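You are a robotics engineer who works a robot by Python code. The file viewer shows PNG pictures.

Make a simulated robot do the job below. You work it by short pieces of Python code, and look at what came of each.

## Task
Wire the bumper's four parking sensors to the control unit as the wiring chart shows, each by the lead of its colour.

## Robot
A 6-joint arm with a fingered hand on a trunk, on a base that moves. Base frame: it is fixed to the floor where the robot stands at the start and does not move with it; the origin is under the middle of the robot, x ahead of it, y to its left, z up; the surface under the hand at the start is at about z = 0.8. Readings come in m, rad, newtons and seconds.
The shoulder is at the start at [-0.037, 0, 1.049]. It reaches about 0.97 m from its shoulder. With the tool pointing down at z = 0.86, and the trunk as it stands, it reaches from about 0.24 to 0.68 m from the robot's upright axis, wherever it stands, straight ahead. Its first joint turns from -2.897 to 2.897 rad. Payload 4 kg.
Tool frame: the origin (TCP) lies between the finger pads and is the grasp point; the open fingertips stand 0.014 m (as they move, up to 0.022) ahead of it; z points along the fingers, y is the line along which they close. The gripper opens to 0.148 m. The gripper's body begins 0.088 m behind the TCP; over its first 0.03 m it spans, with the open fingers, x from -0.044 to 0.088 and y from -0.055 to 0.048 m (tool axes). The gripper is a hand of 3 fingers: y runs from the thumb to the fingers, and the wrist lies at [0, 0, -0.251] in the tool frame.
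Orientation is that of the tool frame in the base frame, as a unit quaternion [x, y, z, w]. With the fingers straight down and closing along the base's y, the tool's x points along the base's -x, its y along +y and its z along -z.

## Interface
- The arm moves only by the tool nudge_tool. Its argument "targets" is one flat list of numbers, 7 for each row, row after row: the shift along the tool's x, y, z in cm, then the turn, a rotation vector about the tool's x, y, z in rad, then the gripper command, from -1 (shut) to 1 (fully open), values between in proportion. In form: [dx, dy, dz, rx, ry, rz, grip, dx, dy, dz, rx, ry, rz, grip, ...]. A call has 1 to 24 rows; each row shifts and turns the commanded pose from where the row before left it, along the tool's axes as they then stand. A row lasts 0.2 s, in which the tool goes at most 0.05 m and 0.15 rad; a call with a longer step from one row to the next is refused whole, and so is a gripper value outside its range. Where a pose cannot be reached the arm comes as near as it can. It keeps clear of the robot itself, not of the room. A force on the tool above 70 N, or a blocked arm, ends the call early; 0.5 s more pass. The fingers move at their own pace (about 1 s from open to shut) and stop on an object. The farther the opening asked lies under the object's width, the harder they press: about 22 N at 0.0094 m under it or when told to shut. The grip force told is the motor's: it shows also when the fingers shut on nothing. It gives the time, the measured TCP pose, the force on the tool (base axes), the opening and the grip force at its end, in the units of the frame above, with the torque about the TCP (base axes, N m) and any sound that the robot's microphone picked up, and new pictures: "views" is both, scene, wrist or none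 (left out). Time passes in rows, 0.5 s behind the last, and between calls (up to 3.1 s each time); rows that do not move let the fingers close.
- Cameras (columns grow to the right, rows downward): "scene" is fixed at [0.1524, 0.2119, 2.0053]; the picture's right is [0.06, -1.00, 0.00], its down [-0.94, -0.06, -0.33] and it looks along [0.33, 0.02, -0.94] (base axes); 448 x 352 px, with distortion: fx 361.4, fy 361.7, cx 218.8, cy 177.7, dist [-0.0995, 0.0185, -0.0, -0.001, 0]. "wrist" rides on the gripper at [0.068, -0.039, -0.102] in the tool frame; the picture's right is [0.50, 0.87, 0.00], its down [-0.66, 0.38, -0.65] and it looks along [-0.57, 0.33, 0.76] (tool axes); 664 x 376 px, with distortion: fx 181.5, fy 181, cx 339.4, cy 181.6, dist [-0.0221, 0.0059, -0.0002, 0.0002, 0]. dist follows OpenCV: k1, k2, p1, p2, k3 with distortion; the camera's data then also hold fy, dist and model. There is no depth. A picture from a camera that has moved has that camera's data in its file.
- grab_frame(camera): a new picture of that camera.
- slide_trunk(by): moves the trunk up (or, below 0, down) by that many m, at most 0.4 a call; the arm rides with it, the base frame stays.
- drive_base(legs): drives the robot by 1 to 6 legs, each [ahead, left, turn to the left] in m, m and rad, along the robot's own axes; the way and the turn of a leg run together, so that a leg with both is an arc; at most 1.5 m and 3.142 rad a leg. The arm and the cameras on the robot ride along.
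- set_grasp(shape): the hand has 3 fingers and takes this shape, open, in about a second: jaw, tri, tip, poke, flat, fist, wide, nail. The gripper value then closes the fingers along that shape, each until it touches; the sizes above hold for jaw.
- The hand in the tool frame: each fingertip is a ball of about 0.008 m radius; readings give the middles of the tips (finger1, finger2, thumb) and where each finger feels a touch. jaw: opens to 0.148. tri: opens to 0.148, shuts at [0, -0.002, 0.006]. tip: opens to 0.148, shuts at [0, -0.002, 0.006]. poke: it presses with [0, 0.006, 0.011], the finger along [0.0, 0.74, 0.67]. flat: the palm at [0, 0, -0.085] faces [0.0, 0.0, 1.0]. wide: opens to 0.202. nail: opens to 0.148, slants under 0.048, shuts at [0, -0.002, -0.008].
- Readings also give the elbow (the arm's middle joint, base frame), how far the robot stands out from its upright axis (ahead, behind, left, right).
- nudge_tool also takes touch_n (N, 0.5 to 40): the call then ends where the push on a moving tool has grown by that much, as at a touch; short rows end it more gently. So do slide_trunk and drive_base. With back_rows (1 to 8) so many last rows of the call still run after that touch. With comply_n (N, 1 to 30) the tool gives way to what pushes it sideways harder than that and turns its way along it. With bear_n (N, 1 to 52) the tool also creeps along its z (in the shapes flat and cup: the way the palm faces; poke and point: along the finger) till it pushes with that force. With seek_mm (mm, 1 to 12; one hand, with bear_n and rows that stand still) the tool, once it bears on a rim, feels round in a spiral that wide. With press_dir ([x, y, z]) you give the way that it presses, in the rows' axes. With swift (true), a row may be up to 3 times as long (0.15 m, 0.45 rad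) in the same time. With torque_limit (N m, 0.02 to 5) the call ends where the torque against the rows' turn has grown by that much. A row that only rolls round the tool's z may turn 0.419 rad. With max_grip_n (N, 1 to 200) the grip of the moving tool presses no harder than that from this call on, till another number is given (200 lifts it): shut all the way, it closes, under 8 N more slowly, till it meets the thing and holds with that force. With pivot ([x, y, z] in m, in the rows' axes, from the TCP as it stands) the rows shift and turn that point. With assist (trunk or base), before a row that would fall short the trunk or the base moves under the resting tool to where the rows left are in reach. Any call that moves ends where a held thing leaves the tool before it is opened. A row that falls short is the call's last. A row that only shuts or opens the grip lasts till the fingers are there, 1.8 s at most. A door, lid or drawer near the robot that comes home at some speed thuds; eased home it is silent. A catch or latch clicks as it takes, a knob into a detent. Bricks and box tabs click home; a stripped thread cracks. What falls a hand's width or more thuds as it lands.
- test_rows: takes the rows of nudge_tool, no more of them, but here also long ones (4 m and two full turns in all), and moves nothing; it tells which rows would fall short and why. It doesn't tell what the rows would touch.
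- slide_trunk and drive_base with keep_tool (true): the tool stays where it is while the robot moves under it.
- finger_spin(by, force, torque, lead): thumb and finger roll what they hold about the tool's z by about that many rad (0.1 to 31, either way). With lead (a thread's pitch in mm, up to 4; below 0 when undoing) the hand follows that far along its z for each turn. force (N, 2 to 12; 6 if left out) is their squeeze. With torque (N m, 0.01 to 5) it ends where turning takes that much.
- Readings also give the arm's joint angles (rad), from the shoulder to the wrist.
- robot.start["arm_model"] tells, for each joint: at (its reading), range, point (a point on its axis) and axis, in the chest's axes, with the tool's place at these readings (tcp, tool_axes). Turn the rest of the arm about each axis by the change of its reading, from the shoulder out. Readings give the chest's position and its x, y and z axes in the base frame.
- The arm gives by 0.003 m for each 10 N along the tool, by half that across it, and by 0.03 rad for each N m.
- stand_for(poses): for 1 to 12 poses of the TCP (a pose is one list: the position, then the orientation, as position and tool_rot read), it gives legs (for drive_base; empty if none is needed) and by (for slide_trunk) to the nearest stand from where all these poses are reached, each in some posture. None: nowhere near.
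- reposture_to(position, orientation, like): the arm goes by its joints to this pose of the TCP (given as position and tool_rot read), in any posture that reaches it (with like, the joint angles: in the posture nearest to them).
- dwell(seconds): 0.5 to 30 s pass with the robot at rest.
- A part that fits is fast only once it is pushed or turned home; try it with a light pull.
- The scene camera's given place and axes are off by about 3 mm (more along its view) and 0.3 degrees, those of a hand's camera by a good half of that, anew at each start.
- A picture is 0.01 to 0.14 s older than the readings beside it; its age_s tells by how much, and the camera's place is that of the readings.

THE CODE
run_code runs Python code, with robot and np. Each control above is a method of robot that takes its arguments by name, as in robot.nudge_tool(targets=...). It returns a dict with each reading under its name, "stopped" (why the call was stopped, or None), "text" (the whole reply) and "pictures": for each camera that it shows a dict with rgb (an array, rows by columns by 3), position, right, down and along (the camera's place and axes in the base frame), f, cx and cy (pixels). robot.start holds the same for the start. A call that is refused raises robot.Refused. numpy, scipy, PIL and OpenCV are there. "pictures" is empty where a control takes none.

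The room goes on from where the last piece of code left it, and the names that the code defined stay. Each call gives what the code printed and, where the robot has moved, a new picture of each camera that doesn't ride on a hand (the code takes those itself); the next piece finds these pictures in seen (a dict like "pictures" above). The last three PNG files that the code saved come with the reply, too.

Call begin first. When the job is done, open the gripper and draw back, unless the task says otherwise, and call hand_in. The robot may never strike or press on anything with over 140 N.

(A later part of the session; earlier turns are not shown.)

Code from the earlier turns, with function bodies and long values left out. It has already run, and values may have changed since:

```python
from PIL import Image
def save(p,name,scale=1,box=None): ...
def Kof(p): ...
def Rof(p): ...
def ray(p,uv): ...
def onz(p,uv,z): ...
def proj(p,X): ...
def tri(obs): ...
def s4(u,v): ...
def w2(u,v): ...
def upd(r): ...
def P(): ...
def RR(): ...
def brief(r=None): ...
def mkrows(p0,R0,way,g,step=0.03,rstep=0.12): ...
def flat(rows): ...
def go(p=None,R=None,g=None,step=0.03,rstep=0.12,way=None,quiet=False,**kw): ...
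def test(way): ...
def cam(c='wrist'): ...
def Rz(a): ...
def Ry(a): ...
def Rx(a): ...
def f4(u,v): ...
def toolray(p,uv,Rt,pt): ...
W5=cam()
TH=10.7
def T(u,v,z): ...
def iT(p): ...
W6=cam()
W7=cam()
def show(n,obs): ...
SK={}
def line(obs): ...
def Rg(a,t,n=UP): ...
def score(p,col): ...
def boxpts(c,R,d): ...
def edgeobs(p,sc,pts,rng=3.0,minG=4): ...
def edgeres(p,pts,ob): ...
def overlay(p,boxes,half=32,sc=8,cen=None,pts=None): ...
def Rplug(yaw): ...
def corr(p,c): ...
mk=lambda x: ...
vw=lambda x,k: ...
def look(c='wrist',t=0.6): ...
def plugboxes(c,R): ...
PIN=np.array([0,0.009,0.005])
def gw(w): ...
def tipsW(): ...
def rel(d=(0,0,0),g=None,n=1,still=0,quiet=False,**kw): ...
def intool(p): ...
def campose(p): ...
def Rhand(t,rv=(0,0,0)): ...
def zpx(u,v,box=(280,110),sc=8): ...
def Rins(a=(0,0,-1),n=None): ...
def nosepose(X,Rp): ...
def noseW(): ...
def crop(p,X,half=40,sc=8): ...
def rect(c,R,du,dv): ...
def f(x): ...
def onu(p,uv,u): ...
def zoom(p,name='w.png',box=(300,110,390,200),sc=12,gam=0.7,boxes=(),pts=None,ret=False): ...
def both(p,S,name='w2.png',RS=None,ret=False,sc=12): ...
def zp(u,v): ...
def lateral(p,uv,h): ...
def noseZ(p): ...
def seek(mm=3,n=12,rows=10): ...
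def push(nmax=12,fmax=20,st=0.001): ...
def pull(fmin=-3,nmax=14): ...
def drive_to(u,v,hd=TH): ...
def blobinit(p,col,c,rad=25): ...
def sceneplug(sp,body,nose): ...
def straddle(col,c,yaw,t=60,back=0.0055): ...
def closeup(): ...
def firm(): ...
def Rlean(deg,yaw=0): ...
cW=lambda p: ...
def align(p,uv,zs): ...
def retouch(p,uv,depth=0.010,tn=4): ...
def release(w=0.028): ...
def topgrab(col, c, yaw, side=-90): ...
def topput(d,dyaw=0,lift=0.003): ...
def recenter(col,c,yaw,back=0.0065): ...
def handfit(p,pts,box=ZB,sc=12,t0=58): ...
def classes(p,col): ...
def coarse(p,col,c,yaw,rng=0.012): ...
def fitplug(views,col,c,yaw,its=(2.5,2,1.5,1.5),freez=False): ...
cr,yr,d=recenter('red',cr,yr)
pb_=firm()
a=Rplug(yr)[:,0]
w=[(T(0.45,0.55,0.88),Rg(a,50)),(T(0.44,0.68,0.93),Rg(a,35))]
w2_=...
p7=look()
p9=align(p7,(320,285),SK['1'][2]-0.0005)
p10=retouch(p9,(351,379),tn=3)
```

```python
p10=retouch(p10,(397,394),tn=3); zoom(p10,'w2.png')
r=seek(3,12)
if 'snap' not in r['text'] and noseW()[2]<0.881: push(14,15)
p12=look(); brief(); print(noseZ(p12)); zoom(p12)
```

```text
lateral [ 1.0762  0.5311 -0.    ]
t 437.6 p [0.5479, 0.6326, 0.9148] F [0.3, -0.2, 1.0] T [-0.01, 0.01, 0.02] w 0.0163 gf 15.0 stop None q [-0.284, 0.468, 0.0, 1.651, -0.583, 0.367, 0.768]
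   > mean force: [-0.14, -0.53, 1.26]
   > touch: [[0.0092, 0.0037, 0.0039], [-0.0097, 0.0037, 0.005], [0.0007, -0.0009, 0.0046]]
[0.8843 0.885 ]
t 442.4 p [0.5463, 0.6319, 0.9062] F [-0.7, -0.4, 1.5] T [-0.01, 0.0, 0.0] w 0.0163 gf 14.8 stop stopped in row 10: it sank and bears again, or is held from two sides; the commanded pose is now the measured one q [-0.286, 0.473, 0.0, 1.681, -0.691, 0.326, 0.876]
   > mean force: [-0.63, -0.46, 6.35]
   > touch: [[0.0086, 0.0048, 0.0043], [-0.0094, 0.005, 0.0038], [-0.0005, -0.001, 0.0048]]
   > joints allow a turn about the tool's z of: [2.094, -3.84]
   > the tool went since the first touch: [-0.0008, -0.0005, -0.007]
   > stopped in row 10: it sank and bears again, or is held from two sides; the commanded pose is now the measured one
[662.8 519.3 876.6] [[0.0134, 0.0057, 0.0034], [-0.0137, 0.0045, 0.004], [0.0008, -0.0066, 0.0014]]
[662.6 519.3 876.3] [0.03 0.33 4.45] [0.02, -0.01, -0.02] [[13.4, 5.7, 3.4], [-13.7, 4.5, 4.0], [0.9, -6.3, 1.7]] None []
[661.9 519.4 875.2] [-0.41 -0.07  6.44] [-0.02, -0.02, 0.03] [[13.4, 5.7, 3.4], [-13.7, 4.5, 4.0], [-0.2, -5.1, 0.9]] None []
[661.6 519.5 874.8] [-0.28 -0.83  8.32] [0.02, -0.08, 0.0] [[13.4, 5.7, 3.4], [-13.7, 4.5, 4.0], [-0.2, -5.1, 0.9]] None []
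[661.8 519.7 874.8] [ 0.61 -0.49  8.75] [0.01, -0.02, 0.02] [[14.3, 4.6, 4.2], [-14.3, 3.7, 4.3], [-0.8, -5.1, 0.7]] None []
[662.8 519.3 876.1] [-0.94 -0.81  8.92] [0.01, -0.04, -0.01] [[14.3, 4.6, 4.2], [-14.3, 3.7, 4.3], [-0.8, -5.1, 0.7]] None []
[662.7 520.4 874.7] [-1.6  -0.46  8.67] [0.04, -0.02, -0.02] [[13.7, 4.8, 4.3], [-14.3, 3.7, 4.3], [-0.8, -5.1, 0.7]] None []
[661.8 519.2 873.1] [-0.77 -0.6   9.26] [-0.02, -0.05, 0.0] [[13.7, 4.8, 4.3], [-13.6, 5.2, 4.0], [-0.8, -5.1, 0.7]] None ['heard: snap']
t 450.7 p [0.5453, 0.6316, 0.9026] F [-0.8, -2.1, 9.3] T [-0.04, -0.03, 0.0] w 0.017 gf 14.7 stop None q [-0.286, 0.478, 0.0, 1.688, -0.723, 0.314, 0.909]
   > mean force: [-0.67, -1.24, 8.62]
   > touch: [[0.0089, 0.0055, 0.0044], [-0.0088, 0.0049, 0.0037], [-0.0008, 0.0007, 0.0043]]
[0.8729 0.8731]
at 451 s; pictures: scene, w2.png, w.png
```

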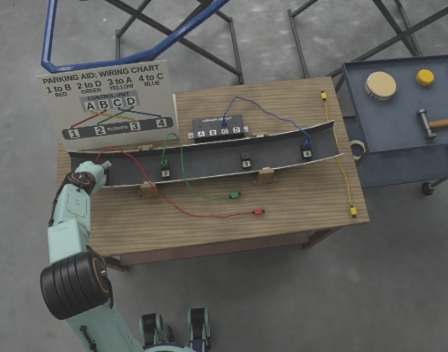

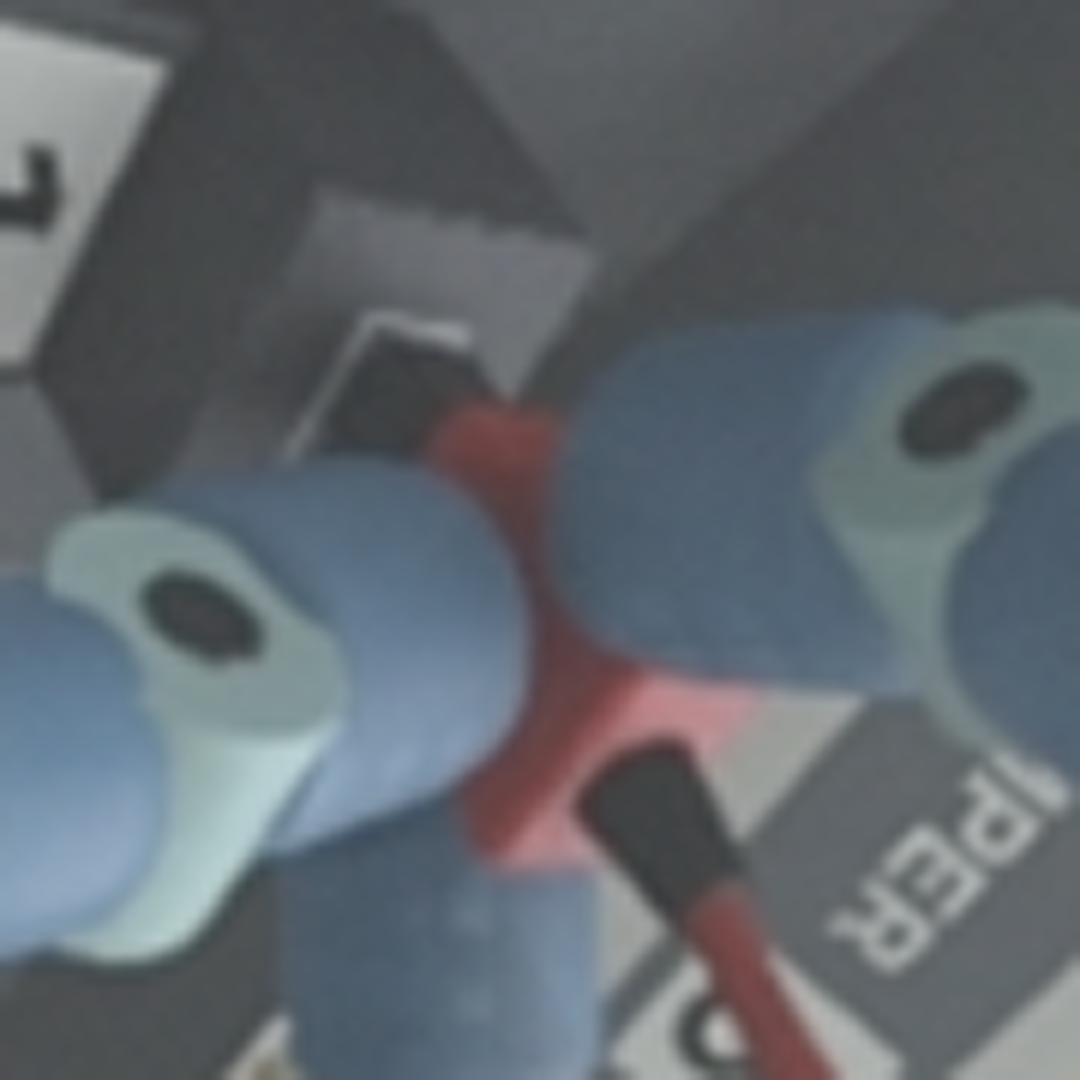

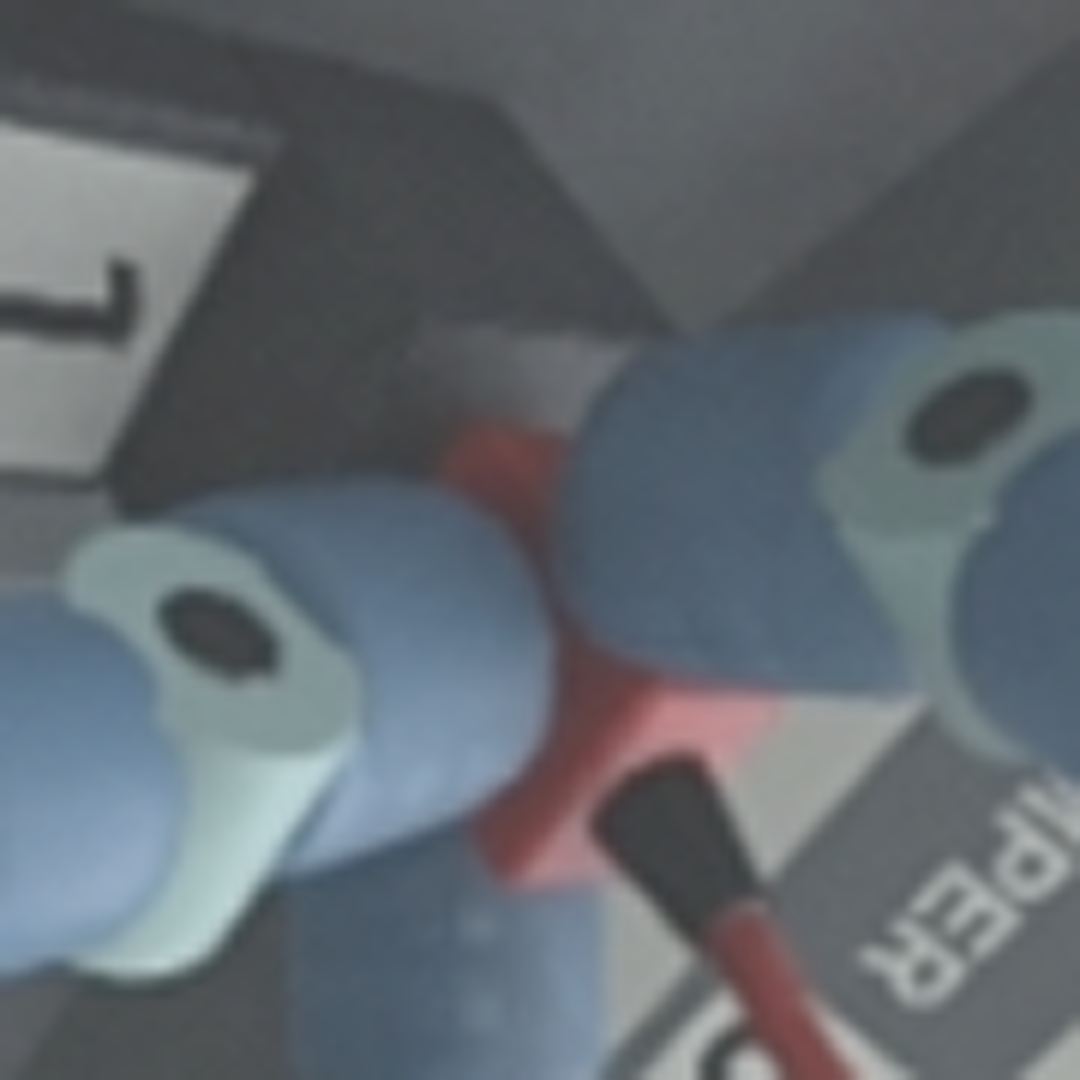

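```python
push(1,15); pull(-2.5,12)
release()
p15=look(); save(p15,'w2.png',2)
go(T(0.45,0.42,1.05),Rlean(0),g=gw(0.06),quiet=True)
drive_to(0.07,0.12)
go(T(0.40,-0.05,1.05),Rlean(0,60),quiet=True)
s=look('scene'); save(s,'s.png',4,(30,50,390,280))
```

```text
[662.7 519.6 872.9] [-1.75 -0.42  8.69] [-0.01, -0.05, 0.06] [[13.7, 4.8, 4.3], [-13.6, 5.2, 4.0], [-0.2, -5.3, 1.3]] None []
[662.9 519.5 873. ] [-1.32 -0.83  7.41] None []
[662.7 519.5 873.1] [-0.4  -0.59  4.8 ] None []
[662.6 519.6 873.1] [-0.78 -0.28  5.06] None []
[662.7 519.4 873.3] [-1.05  0.47  2.42] None []
[663.7 519.4 873.1] [-1.27  0.56  1.37] None []
[663.6 519.5 873.1] [-0.87  0.01  0.13] None []
[663.6 519.5 873.4] [-0.61  0.24 -1.89] None []
[663.3 519.8 874.3] [-0.21  0.35 -4.92] None []
t 465.2 p [0.4847, 0.6215, 0.9754] F [-0.5, -0.3, 0.3] T [0.02, 0.01, 0.01] w 0.0284 gf 0.0 stop None q [-0.332, 0.239, 0.0, 1.857, -0.653, 0.394, 0.862]
   > joints allow a turn about the tool's z of: [2.094, -3.84]
   tips [[0.0177, 0.0111, 0.0055], [-0.0193, 0.0113, 0.0053], [0.0003, -0.0217, 0.0056]]
t 470.7 p [0.4451, 0.2453, 1.0516] F [0.4, -0.5, 0.8] T [0.03, 0.02, 0.03] w 0.0592 gf 0.1 stop None q [-0.106, 0.033, 0.0, 1.775, -0.023, 1.154, 0.105]
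robot u,v [0.074  0.1159 0.    ] 10.599719209920229 [0.457, 0.308, 0.336, 0.26]
at 473 s; pictures: scene, w2.png, s.png
```

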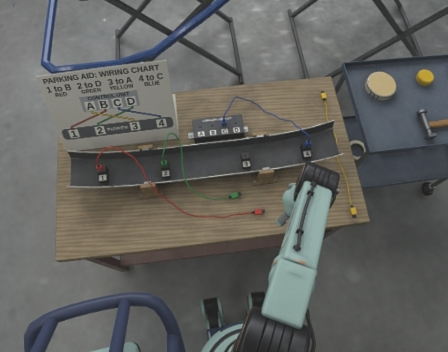

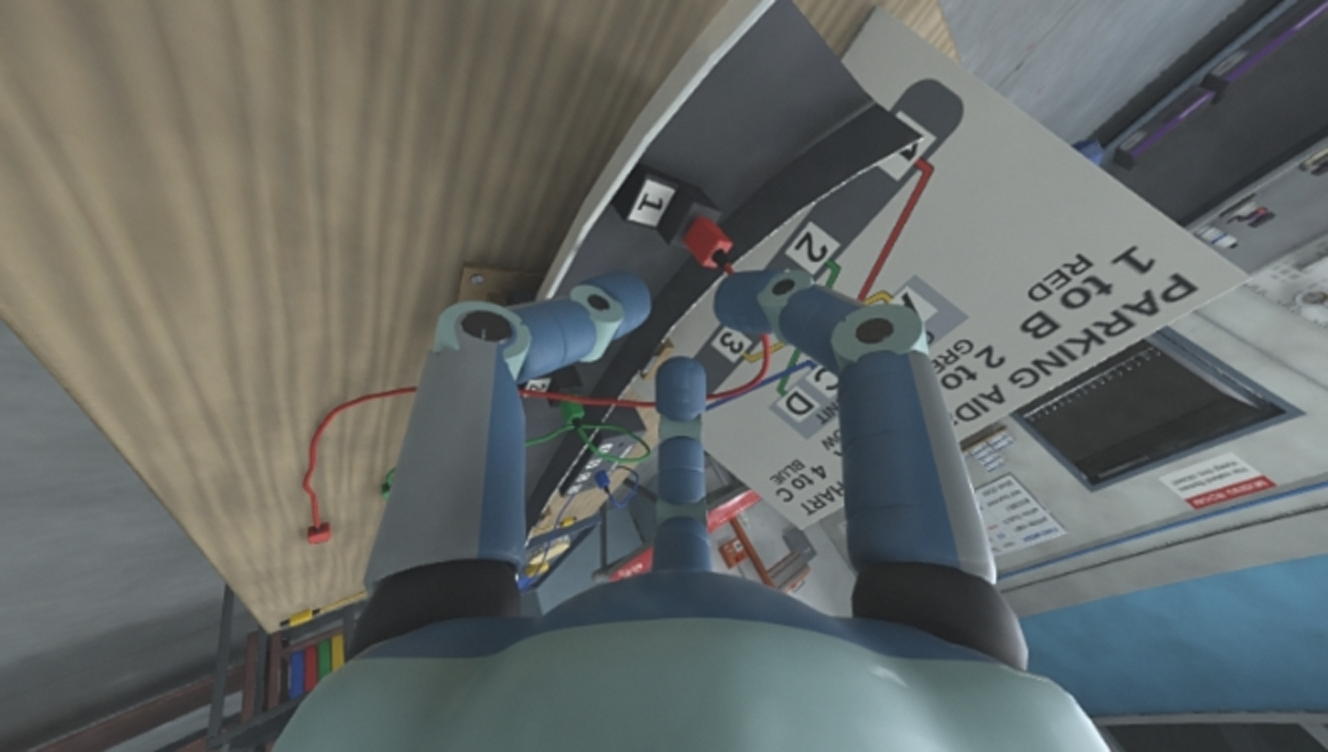

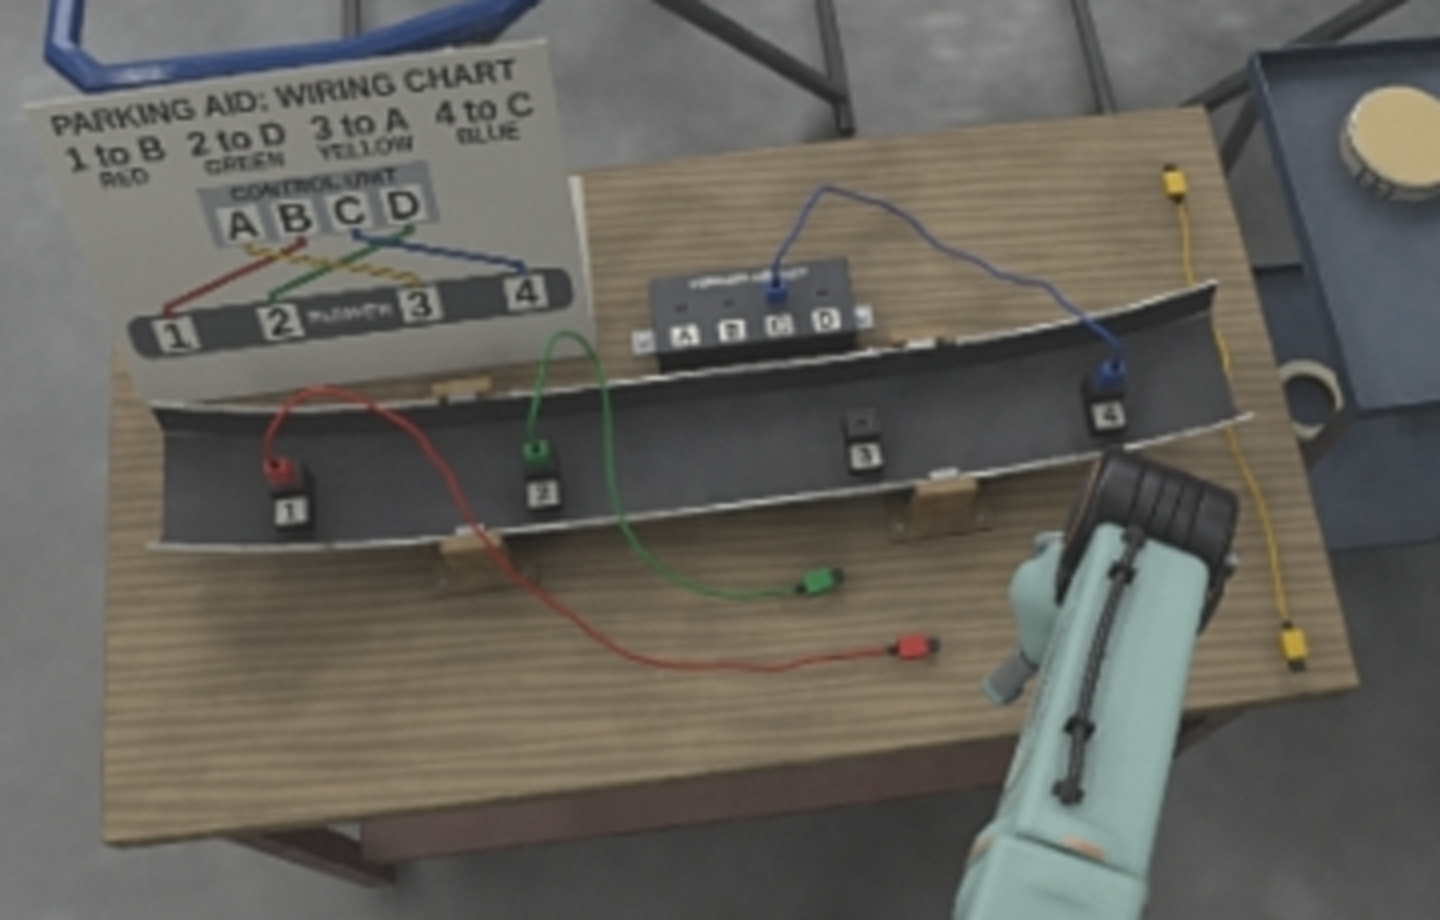

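```python
cr,yr=sceneplug(s,s4(912,647),s4(937,645));print(iT(cr),yr-TH)
a=Rplug(yr)[:,0]
w=[(cr+[0,0,0.13],Rg(a,15)),(cr+[0,0,0.05]-0.008*a,Rg(a,35))]
print(test(w)); go(way=w,g=gw(0.06))
p=look(); cr=blobinit(p,'red',cr); cr,yr=fitplug([p],'red',cr,yr); cr,yr=fitplug([p],'red',cr,yr)
Image.fromarray(overlay(p,plugboxes(cr,Rplug(yr)),half=50,sc=8)).save('w2.png')
def straddle(col,c,yaw,t=60,back=0.0055):
    a=Rplug(yaw)[:,0];RG=Rg(a,t)
    def tgt(c,a,dz): 
        g=c-back*a; g[2]=0.808+dz; return g
    w=[(tgt(c,a,0.03)-RG@PIN,RG),(tgt(c,a,0.0)-RG@PIN,RG)];s=test(w)
    if not s.startswith('every'): print(s); return None
    r=go(*w[0],g=gw(0.033),rstep=0.1,quiet=True)
    if r['stopped']: return None
    rel(still=2,quiet=True)
    r=go(tgt(c,a,0.014)-RG@PIN,RG,step=0.008,quiet=True,touch_n=5)
    if r['stopped']: return None
    c0=c;p=look(); c,yaw=fitplug([p],col,c,yaw)
    if np.linalg.norm(c-c0)>0.005: print('fit jumps'); Image.fromarray(overlay(p,plugboxes(c,Rplug(yaw)),half=50,sc=8)).save('w.png'); return None
    cp,cR=campose(p); pin=cp+cR@np.r_[p['tips'][:2,0].mean(),PIN[1:]]
    d=tgt(c,a,0)-pin; print('correction',iT(d)*1000); d[2]=0
    rel(d,still=1,quiet=True)
    rel([0,0,-0.018],n=12,touch_n=3,quiet=True); brief(); print(tipsW()[:,2])
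    return recenter(col,c,yaw)
res=straddle('red',cr,yr); print(res)
```

```text
[0.4671 0.0113 0.807 ] -92.75316859135054
every row is in reach
fingertips at the last pose, as now bent (base frame): [[0.423, 0.113, 0.842], [0.488, 0.122, 0.842], [0.462, 0.071, 0.875]]
t 475.5 p [0.4585, 0.1049, 0.8588] F [0.2, 0.2, -0.5] T [0.01, 0.01, 0.0] w 0.0592 gf 0.0 stop None q [-0.112, 0.398, 0.0, 2.039, -0.883, 0.864, -0.709]
   > joints allow a turn about the tool's z of: [3.665, -2.269]
   err mm [ 2.7 -0.9  1.8] deg [-0.39  0.1   0.07]
plug [0.4692 0.0121 0.807 ] yaw(table) -90.3 n 51 rms 0.2
plug [0.4692 0.0121 0.807 ] yaw(table) -90.2 n 51 rms 0.17
plug [0.4681 0.0117 0.807 ] yaw(table) -89.3 n 36 rms 0.15
correction [  1.7973   0.6256 -13.4847]
t 482.6 p [0.4583, 0.1023, 0.822] F [0.2, -0.3, 2.2] T [0.03, 0.03, 0.04] w 0.0313 gf 0.1 stop stopped in row 9: the force on the tool changed by as much as was asked; the commanded pose now lies on the row's line, as far along as the tool got q [-0.258, 0.682, 0.0, 1.981, -1.185, 1.183, -0.302]
   > touch: [[0.0242, 0.0173, 0.0106], [-0.0242, 0.019, 0.011], -]
   > joints allow a turn about the tool's z of: [3.316, -2.618]
   > stopped in row 9: the force on the tool changed by as much as was asked; the commanded pose now lies on the row's line, as far along as the tool got
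[0.8094 0.8096 0.8398]
plug [0.4694 0.0123 0.807 ] yaw(table) -88.2 n 34 rms 0.22
tips in plug frame [[ -7.7 -22.6   1.8]
 [ -4.2  19.6   1.1]
 [ 12.6  -2.2  32.6]]
(array([0.459 , 0.0992, 0.807 ]), np.float64(-77.49681044266096), array([0.0013, 0.0009, 0.    ]))
at 483 s; pictures: scene, w2.png, w.png
```

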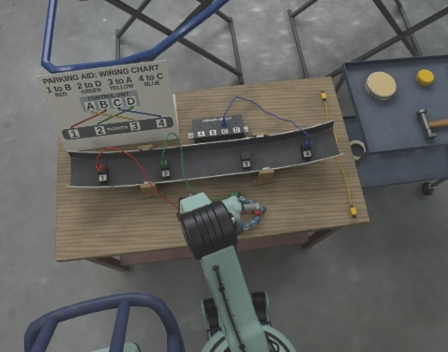

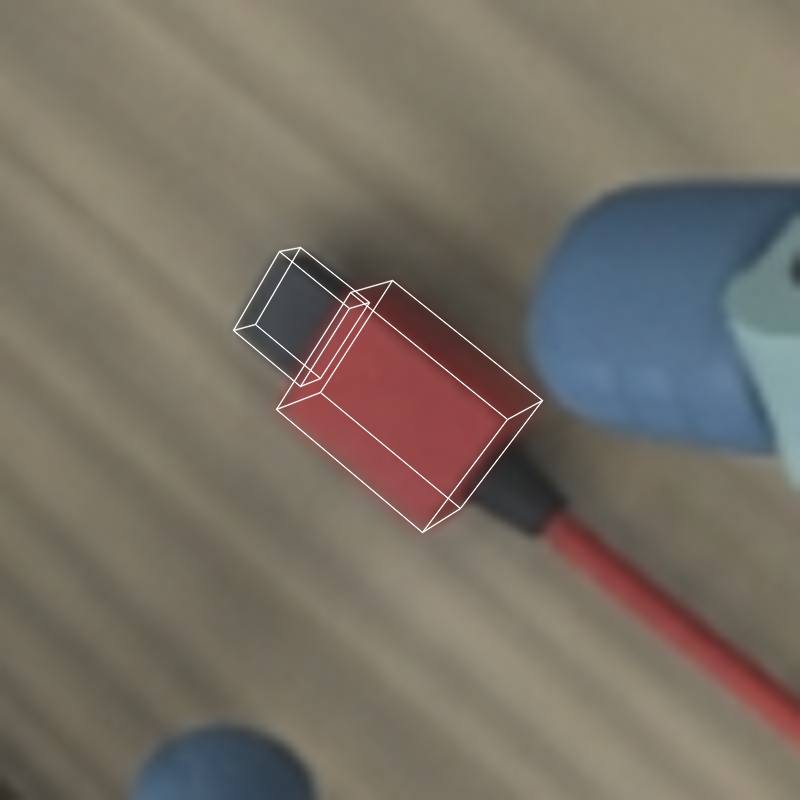

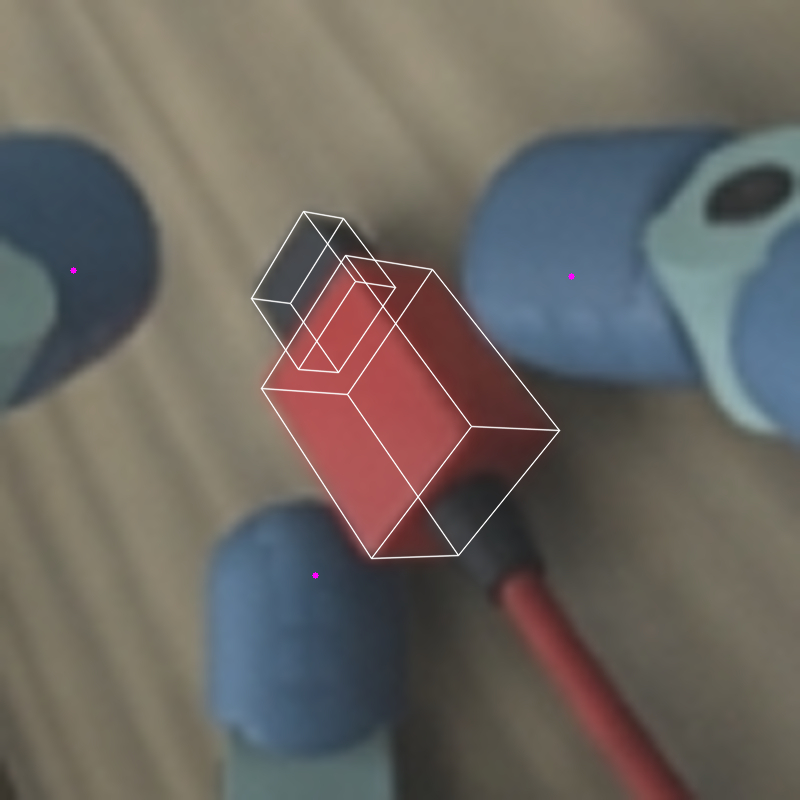

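```python
cr,yr,_=res
pa=closeup()
rel(g=gw(0.009),n=1,still=4,max_grip_n=15,quiet=True)
pb_=firm(); zoom(pb_)
```

```text
t 484.5 p [0.4578, 0.1022, 0.8209] F [0.0, -0.8, 4.4] T [-0.03, 0.03, 0.0] w 0.0241 gf 0.0 stop None q [-0.262, 0.691, 0.0, 1.977, -1.187, 1.19, -0.298]
   > mean force: [0.28, -0.23, 1.76]
   > touch: [[0.0216, 0.017, 0.0107], [-0.0207, 0.0172, 0.0107], -]
   > joints allow a turn about the tool's z of: [3.316, -2.618]
   tips [[0.018, 0.0102, 0.0057], [-0.0186, 0.01, 0.0054], [0.0004, -0.0212, 0.0064]]
t 486.2 p [0.4576, 0.1056, 0.8179] F [-0.1, -0.3, -0.3] T [0.02, -0.03, -0.02] w 0.0214 gf 7.0 stop stopped in row 3: the held thing left the tool; the commanded pose is now the measured one q [-0.262, 0.696, 0.0, 1.974, -1.187, 1.19, -0.297]
   > touch: [[0.0091, 0.0039, 0.0041], [-0.0093, 0.0041, 0.0035], -]
   > joints allow a turn about the tool's z of: [3.316, -2.618]
   > stopped in row 3: the held thing left the tool; the commanded pose is now the measured one
   tips [[0.0147, 0.0036, 0.0037], [-0.0145, 0.0039, 0.004], [0.0, -0.012, 0.0014]]
t 494.0 p [0.4566, 0.1036, 0.8263] F [-0.9, -0.2, 0.3] T [0.01, 0.01, 0.02] w 0.0201 gf 14.6 stop None q [-0.264, 0.677, 0.0, 1.981, -1.182, 1.196, -0.309]
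   > mean force: [-0.13, 0.22, -0.18]
   > touch: [[0.009, 0.0027, 0.0046], [-0.0089, 0.0028, 0.003], [0.0004, -0.002, 0.0038]]
[[ 0.0138  0.0032  0.0044]
 [-0.0144  0.0033  0.0033]
 [-0.0004 -0.0085  0.0011]]
at 494 s; pictures: scene, w.png
```

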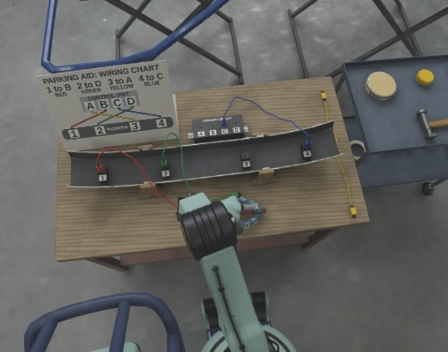

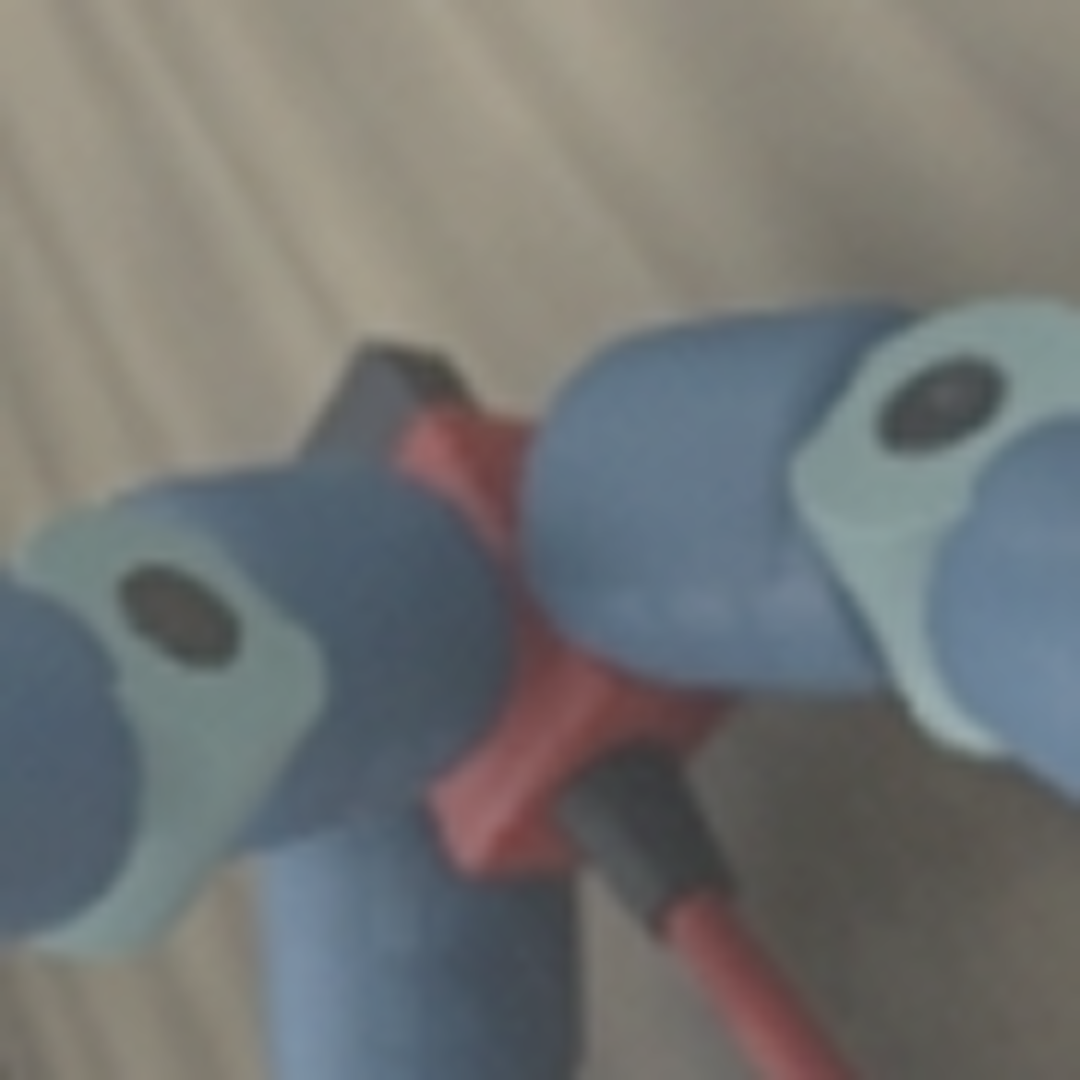

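```python
HC,HRm=handfit(pb_,{'rtf':(466,878),'rtn':(608,678),'rbn':(738,695),'ftn':(425,402),'ntn':(365,340),'nbn':(440,350),'boot':(693,915)})
a=Rplug(yr)[:,0]
w=[(T(0.48,0.05,0.90),Rg(a,40)),(T(0.52,0.10,1.06),Rlean(5,50)),(T(0.64,0.11,1.17),Rlean(25,15)),(T(0.79,0.10,1.16),Rlean(40,0))]
w2_=[(T(0.85,0.115,1.03),Rlean(40)),nosepose(T(0.81,0.135,0.93),Rins())]
print(test(w+w2_))
go(way=w,step=0.02,rstep=0.1); s1=cam('scene')
go(way=w2_,step=0.015,rstep=0.1,touch_n=5); s2=cam('scene')
p=look(); save(p,'w.png',2)
save(np.vstack([s1['rgb'][70:230,60:340],s2['rgb'][70:230,60:340]]),'s.png',3)
```

```text
center [-0.1332  1.5465  8.0488] t 59.292570595091505 roll,yaw deg [-0.5028  0.6627] res [-0.6  0.6  0.3  0.   1.  -0.5  0.3  0.8  0.7 -0.5 -0.9 -0.1 -0.6 -0.7
  0.1 -0.3  0.4  0.3]
pinch in plug [-4.5  0.2  0.7] thumb [-0.8  0.2 12.2]
every row is in reach
fingertips at the last pose, as now bent (base frame): [[0.768, 0.298, 0.957], [0.772, 0.27, 0.958], [0.759, 0.282, 0.954]]
t 501.9 p [0.7578, 0.243, 1.1607] F [-0.7, -0.5, -1.2] T [-0.04, -0.02, 0.04] w 0.0192 gf 14.9 stop None q [0.033, 0.424, 0.0, 1.03, 0.038, 0.81, -0.049]
   > touch: [[0.0093, 0.0025, 0.004], [-0.0095, 0.0035, 0.0045], [-0.0001, -0.0006, 0.0036]]
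   > joints allow a turn about the tool's z of: [2.967, -2.967]
   err mm [ 0.1 -1.9  0.7] deg [ 0.09 -0.21  0.03]
t 511.7 p [0.7649, 0.2848, 0.9598] F [-0.3, -0.1, 0.3] T [-0.03, 0.01, 0.03] w 0.0209 gf 15.5 stop None q [-0.031, 0.665, 0.0, 1.112, -0.019, 0.648, 0.052]
   > touch: [[0.0089, 0.0022, 0.0033], [-0.009, 0.0029, 0.0036], [0.0001, -0.0021, 0.0033]]
   > joints allow a turn about the tool's z of: [2.967, -2.967]
   err mm [-0.6  2.7  1.1] deg [ 0.17 -0.06 -0.04]
at 512 s; pictures: scene, w.png, s.png
```

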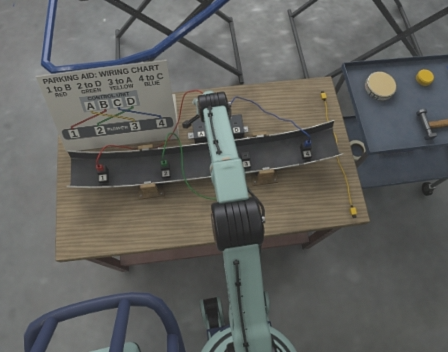

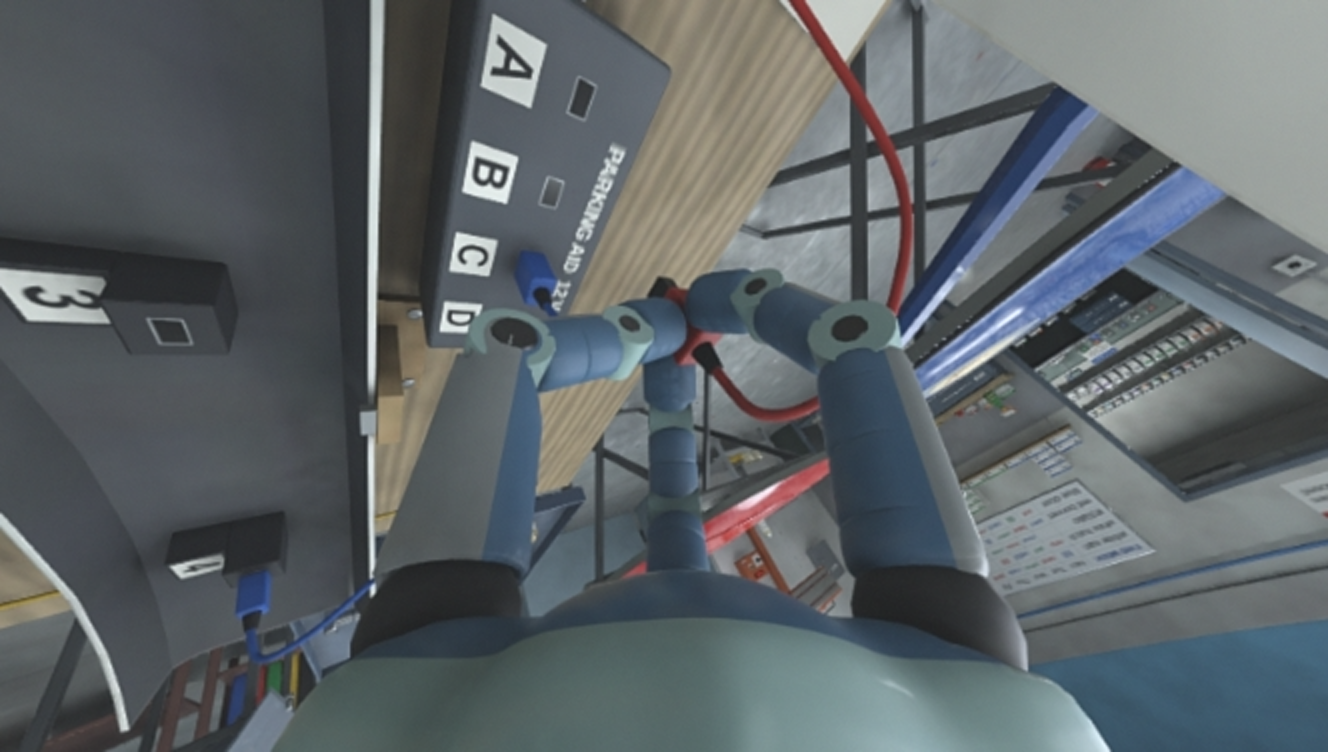

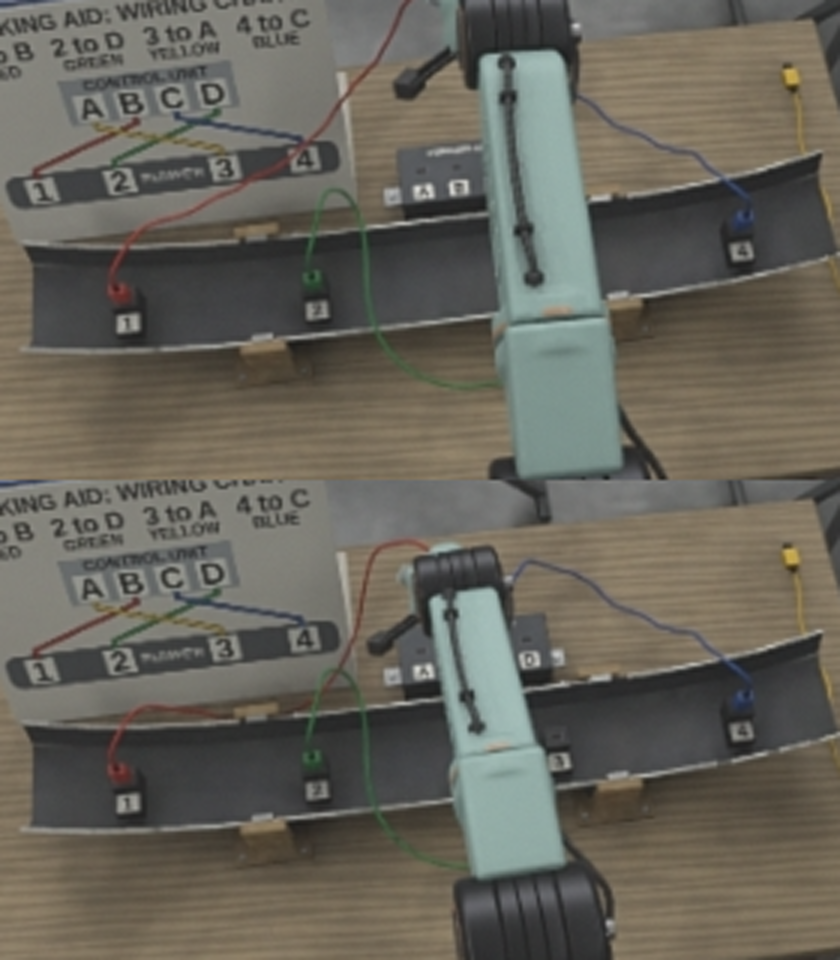

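```python
SK['A']=show('A',[(p,w2(582,98)),(p15_A:=cW(W5),w2(485,266)),(cW(W6),w2(786,414)),(cW(W7),w2(826,202))])
go(*nosepose(SK['B']+[0,0,0.035],Rins()),step=0.008,touch_n=5)
go(*nosepose(SK['B']+[0,0,0.014],Rins()),step=0.006,touch_n=5)
p7=look(); brief(); print(noseZ(p7)); zoom(p7)
```

```text
A [0.7898 0.1713 0.8563] [[np.float64(-0.0), np.float64(0.4)], [np.float64(-1.1), np.float64(-0.5)], [np.float64(0.0), np.float64(-0.0)], [np.float64(1.3), np.float64(-0.8)]]
t 514.6 p [0.7458, 0.2707, 0.9199] F [0.5, 1.2, 0.2] T [0.0, -0.01, -0.03] w 0.0211 gf 15.2 stop None q [-0.017, 0.642, 0.0, 1.274, -0.012, 0.513, 0.035]
   > touch: [[0.0086, 0.0033, 0.0037], [-0.0095, 0.0031, 0.0029], [0.0002, -0.0007, 0.0026]]
   > joints allow a turn about the tool's z of: [2.967, -2.967]
   err mm [ 1.  -1.2 -1.5] deg [-0.1   0.18 -0.02]
t 516.0 p [0.7438, 0.273, 0.8994] F [0.5, 0.2, -0.3] T [0.01, 0.01, -0.03] w 0.0201 gf 15.1 stop None q [-0.023, 0.665, 0.0, 1.295, -0.023, 0.469, 0.049]
   > touch: [[0.0091, 0.0036, 0.0037], [-0.0093, 0.0032, 0.0036], [-0.0003, -0.0013, 0.0035]]
   > joints allow a turn about the tool's z of: [2.967, -2.967]
   err mm [-1.   1.1 -1. ] deg [-0.1   0.18 -0.02]
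t 516.6 p [0.7437, 0.273, 0.8997] F [-0.7, -0.2, -1.2] T [0.0, 0.0, -0.01] w 0.0201 gf 15.4 stop None q [-0.023, 0.663, 0.0, 1.297, -0.023, 0.469, 0.049]
   > mean force: [-0.15, 0.1, -0.15]
   > touch: [[0.0086, 0.0028, 0.0041], [-0.0084, 0.0024, 0.0039], [0.0, -0.0015, 0.0037]]
[0.8718 0.871 ]
at 517 s; pictures: scene, w.png
```

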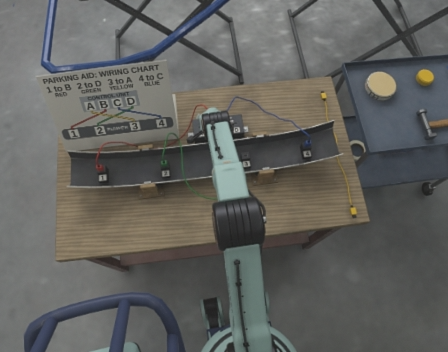

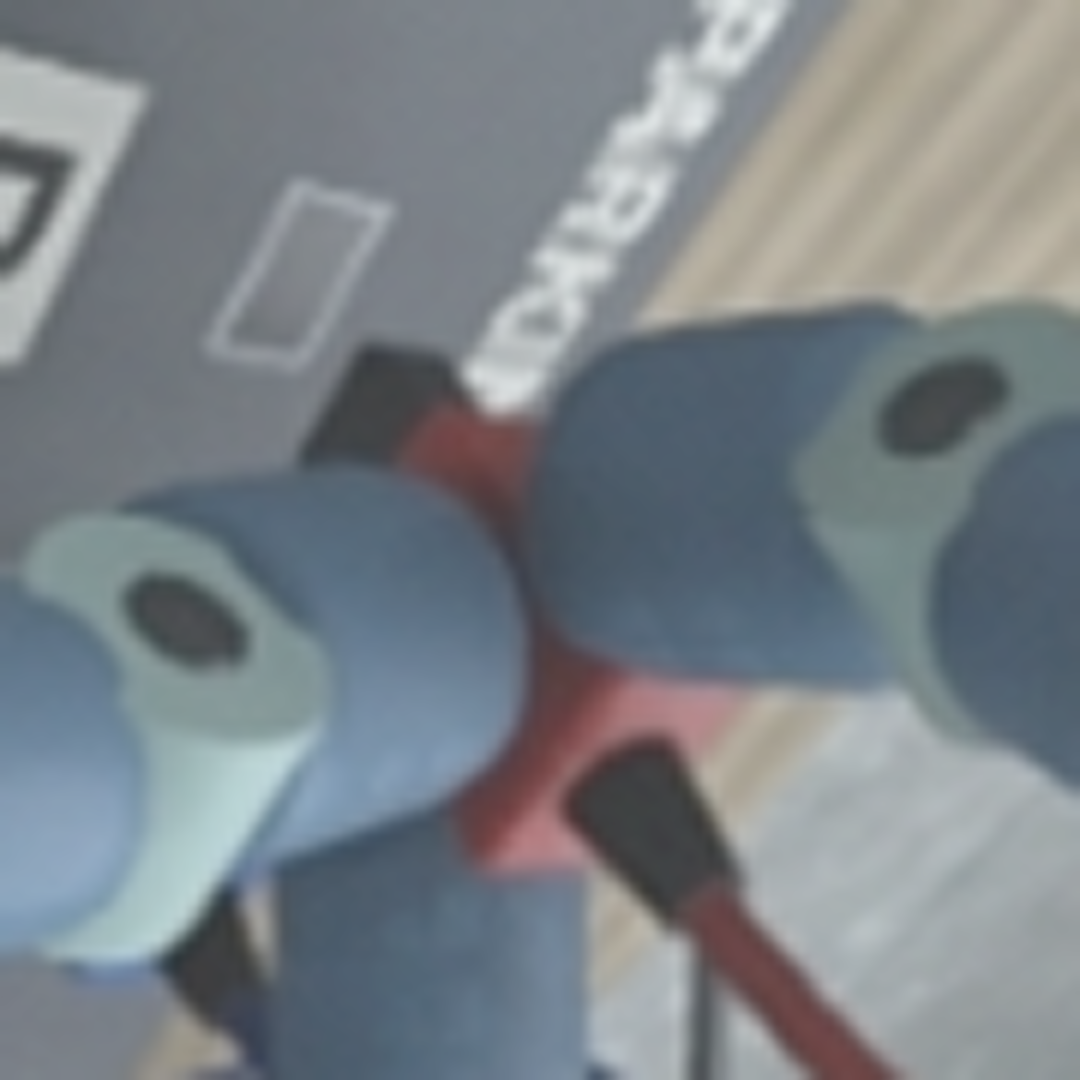

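```python
HC,HRm=handfit(p7,{'rtf':(474,875),'rtn':(618,675),'rbn':(748,690),'ftn':(428,402),'ntn':(365,340),'nbn':(440,350),'boot':(708,908)})
p9=align(p7,(299,277),0.8575)
```

```text
center [0.2679 1.7531 7.8988] t 58.597575807618725 roll,yaw deg [-0.4905  1.3373] res [-0.3  0.8  0.4 -0.1  0.9 -0.5  0.3  0.6  0.8 -0.5 -0.9 -0.2 -0.8 -0.4
 -0.  -0.3  0.8  0.1]
pinch in plug [-4.3 -0.2  0.7] thumb [-2.3  0.9 11.3]
h 0.014126316751298051 lateral [1.4868 0.7067 0.    ] turn [-0.8119  0.7437  0.3742]
t 521.4 p [0.7447, 0.2742, 0.8828] F [0.5, 0.0, 1.8] T [0.02, -0.04, 0.02] w 0.0172 gf 14.9 stop None q [-0.017, 0.682, 0.0, 1.321, 0.016, 0.405, 0.017]
   > mean force: [0.06, 0.49, 1.7]
   > touch: [[0.0094, 0.003, 0.0042], [-0.0089, 0.0033, 0.0047], [-0.0008, -0.0016, 0.0038]]
[0.8549 0.8545]
at 521 s; pictures: scene, w.png
```

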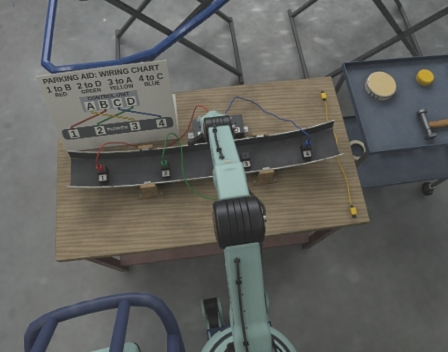

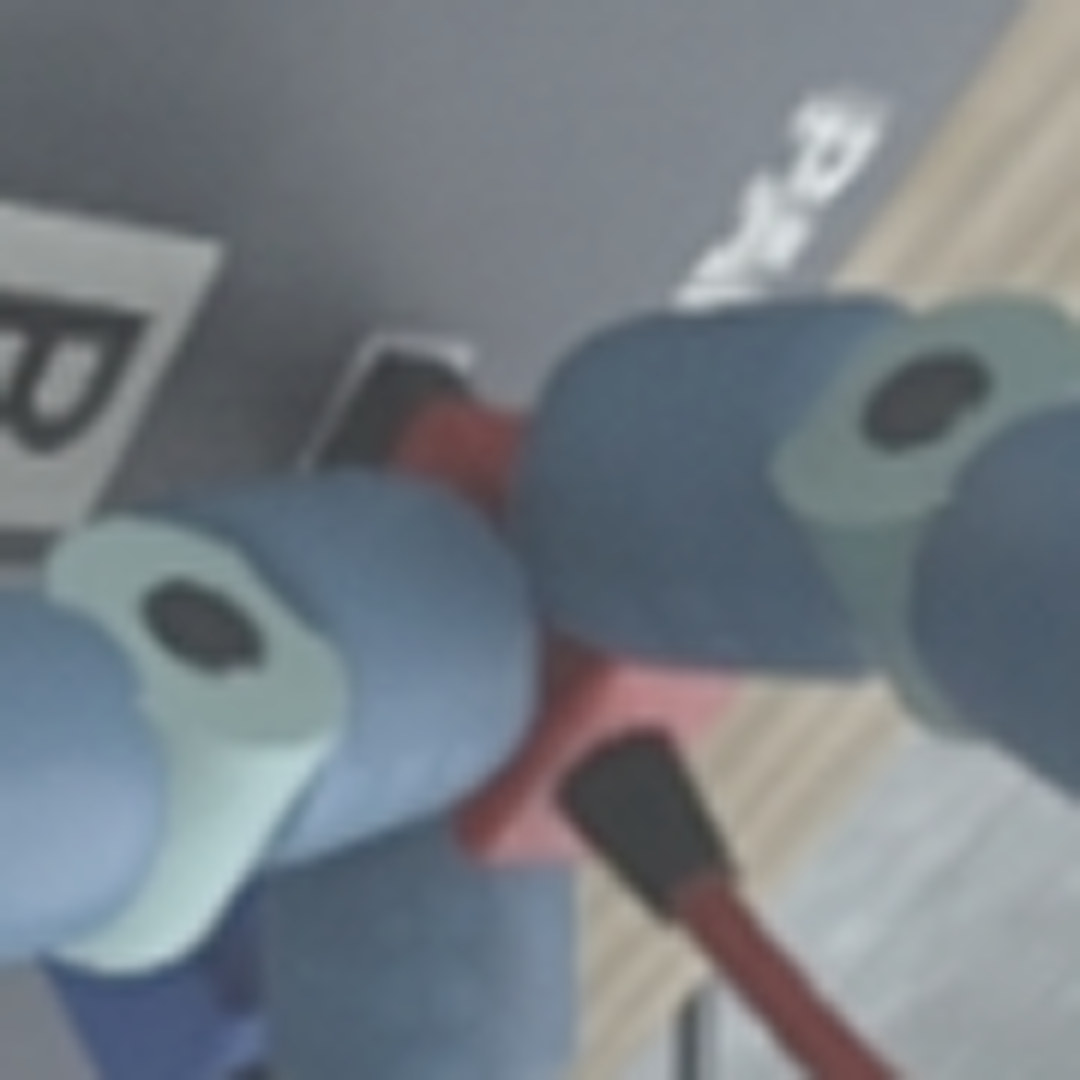

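```python
push(24,14)
p12=look(); brief(); print(noseZ(p12)); zoom(p12)
```

```text
[788.6 130.4 855.5] [-0.59 -0.09  3.7 ] [-0.04, 0.0, -0.02] [[13.5, 1.9, 4.0], [-14.2, 3.4, 4.2], [0.1, -5.9, 0.6]] None []
[788.4 129.9 854.7] [-0.49  0.6   3.88] [0.01, -0.01, -0.02] [[13.5, 1.9, 4.0], [-14.2, 3.4, 4.2], [0.1, -5.9, 0.6]] None []
[789.3 129.2 852.6] [-0.45 -0.18  3.91] [0.02, 0.02, -0.04] [[13.5, 1.9, 4.0], [-14.2, 3.4, 4.2], [0.1, -5.9, 0.6]] None []
[788.9 129.3 852.1] [-0.58 -0.17  5.24] [0.0, -0.03, 0.04] [[13.5, 1.9, 4.0], [-14.2, 3.4, 4.2], [0.1, -5.9, 0.6]] None []
[788.9 129.3 852.1] [-0.24  0.02  5.05] [0.01, -0.09, 0.03] [[13.5, 1.9, 4.0], [-14.2, 3.4, 4.2], [0.1, -5.9, 0.6]] None []
[787.9 130.1 851.2] [-0.95 -0.07  7.09] [0.05, -0.05, 0.02] [[13.5, 1.9, 4.0], [-14.2, 3.4, 4.2], [0.1, -5.9, 0.6]] None []
[787.4 130.  850.9] [-0.9   0.3   7.56] [0.03, 0.0, 0.0] [[13.5, 1.9, 4.0], [-14.2, 3.4, 4.2], [0.1, -5.9, 0.6]] None []
[787.3 129.2 850.3] [-1.38  0.05  9.25] [0.0, -0.05, -0.01] [[13.5, 1.9, 4.0], [-14.2, 3.4, 4.2], [0.1, -5.9, 0.6]] None []
[787.5 129.1 850.1] [-1.31  0.65  9.5 ] [-0.03, -0.01, -0.03] [[13.5, 1.9, 4.0], [-14.2, 3.4, 4.2], [0.1, -5.9, 0.6]] None []
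[788.  130.9 850. ] [-1.44  0.26 10.63] [0.02, -0.05, 0.04] [[13.7, 2.3, 3.9], [-14.2, 3.4, 4.2], [0.1, -5.9, 0.6]] None []
[787.8 131.2 848.1] [-2.   -0.14 11.57] [0.0, -0.07, 0.0] [[13.7, 2.3, 3.9], [-14.2, 3.4, 4.2], [0.3, -5.0, -0.1]] None []
[788.1 130.7 847.6] [-2.11 -0.85  9.3 ] [-0.04, -0.05, -0.02] [[13.7, 2.3, 3.9], [-14.2, 3.4, 4.2], [0.3, -5.0, -0.1]] None ['heard: snap']
t 533.0 p [0.7445, 0.2733, 0.8759] F [-1.8, -0.4, 8.7] T [-0.04, -0.06, -0.01] w 0.0171 gf 15.1 stop None q [-0.019, 0.696, 0.0, 1.325, 0.01, 0.384, 0.023]
   > mean force: [-1.6, -0.97, 9.16]
   > touch: [[0.0095, 0.0028, 0.0043], [-0.008, 0.0032, 0.0035], [0.0003, -0.0005, 0.0025]]
[0.8472 0.8476]
at 533 s; pictures: scene, w.png
```

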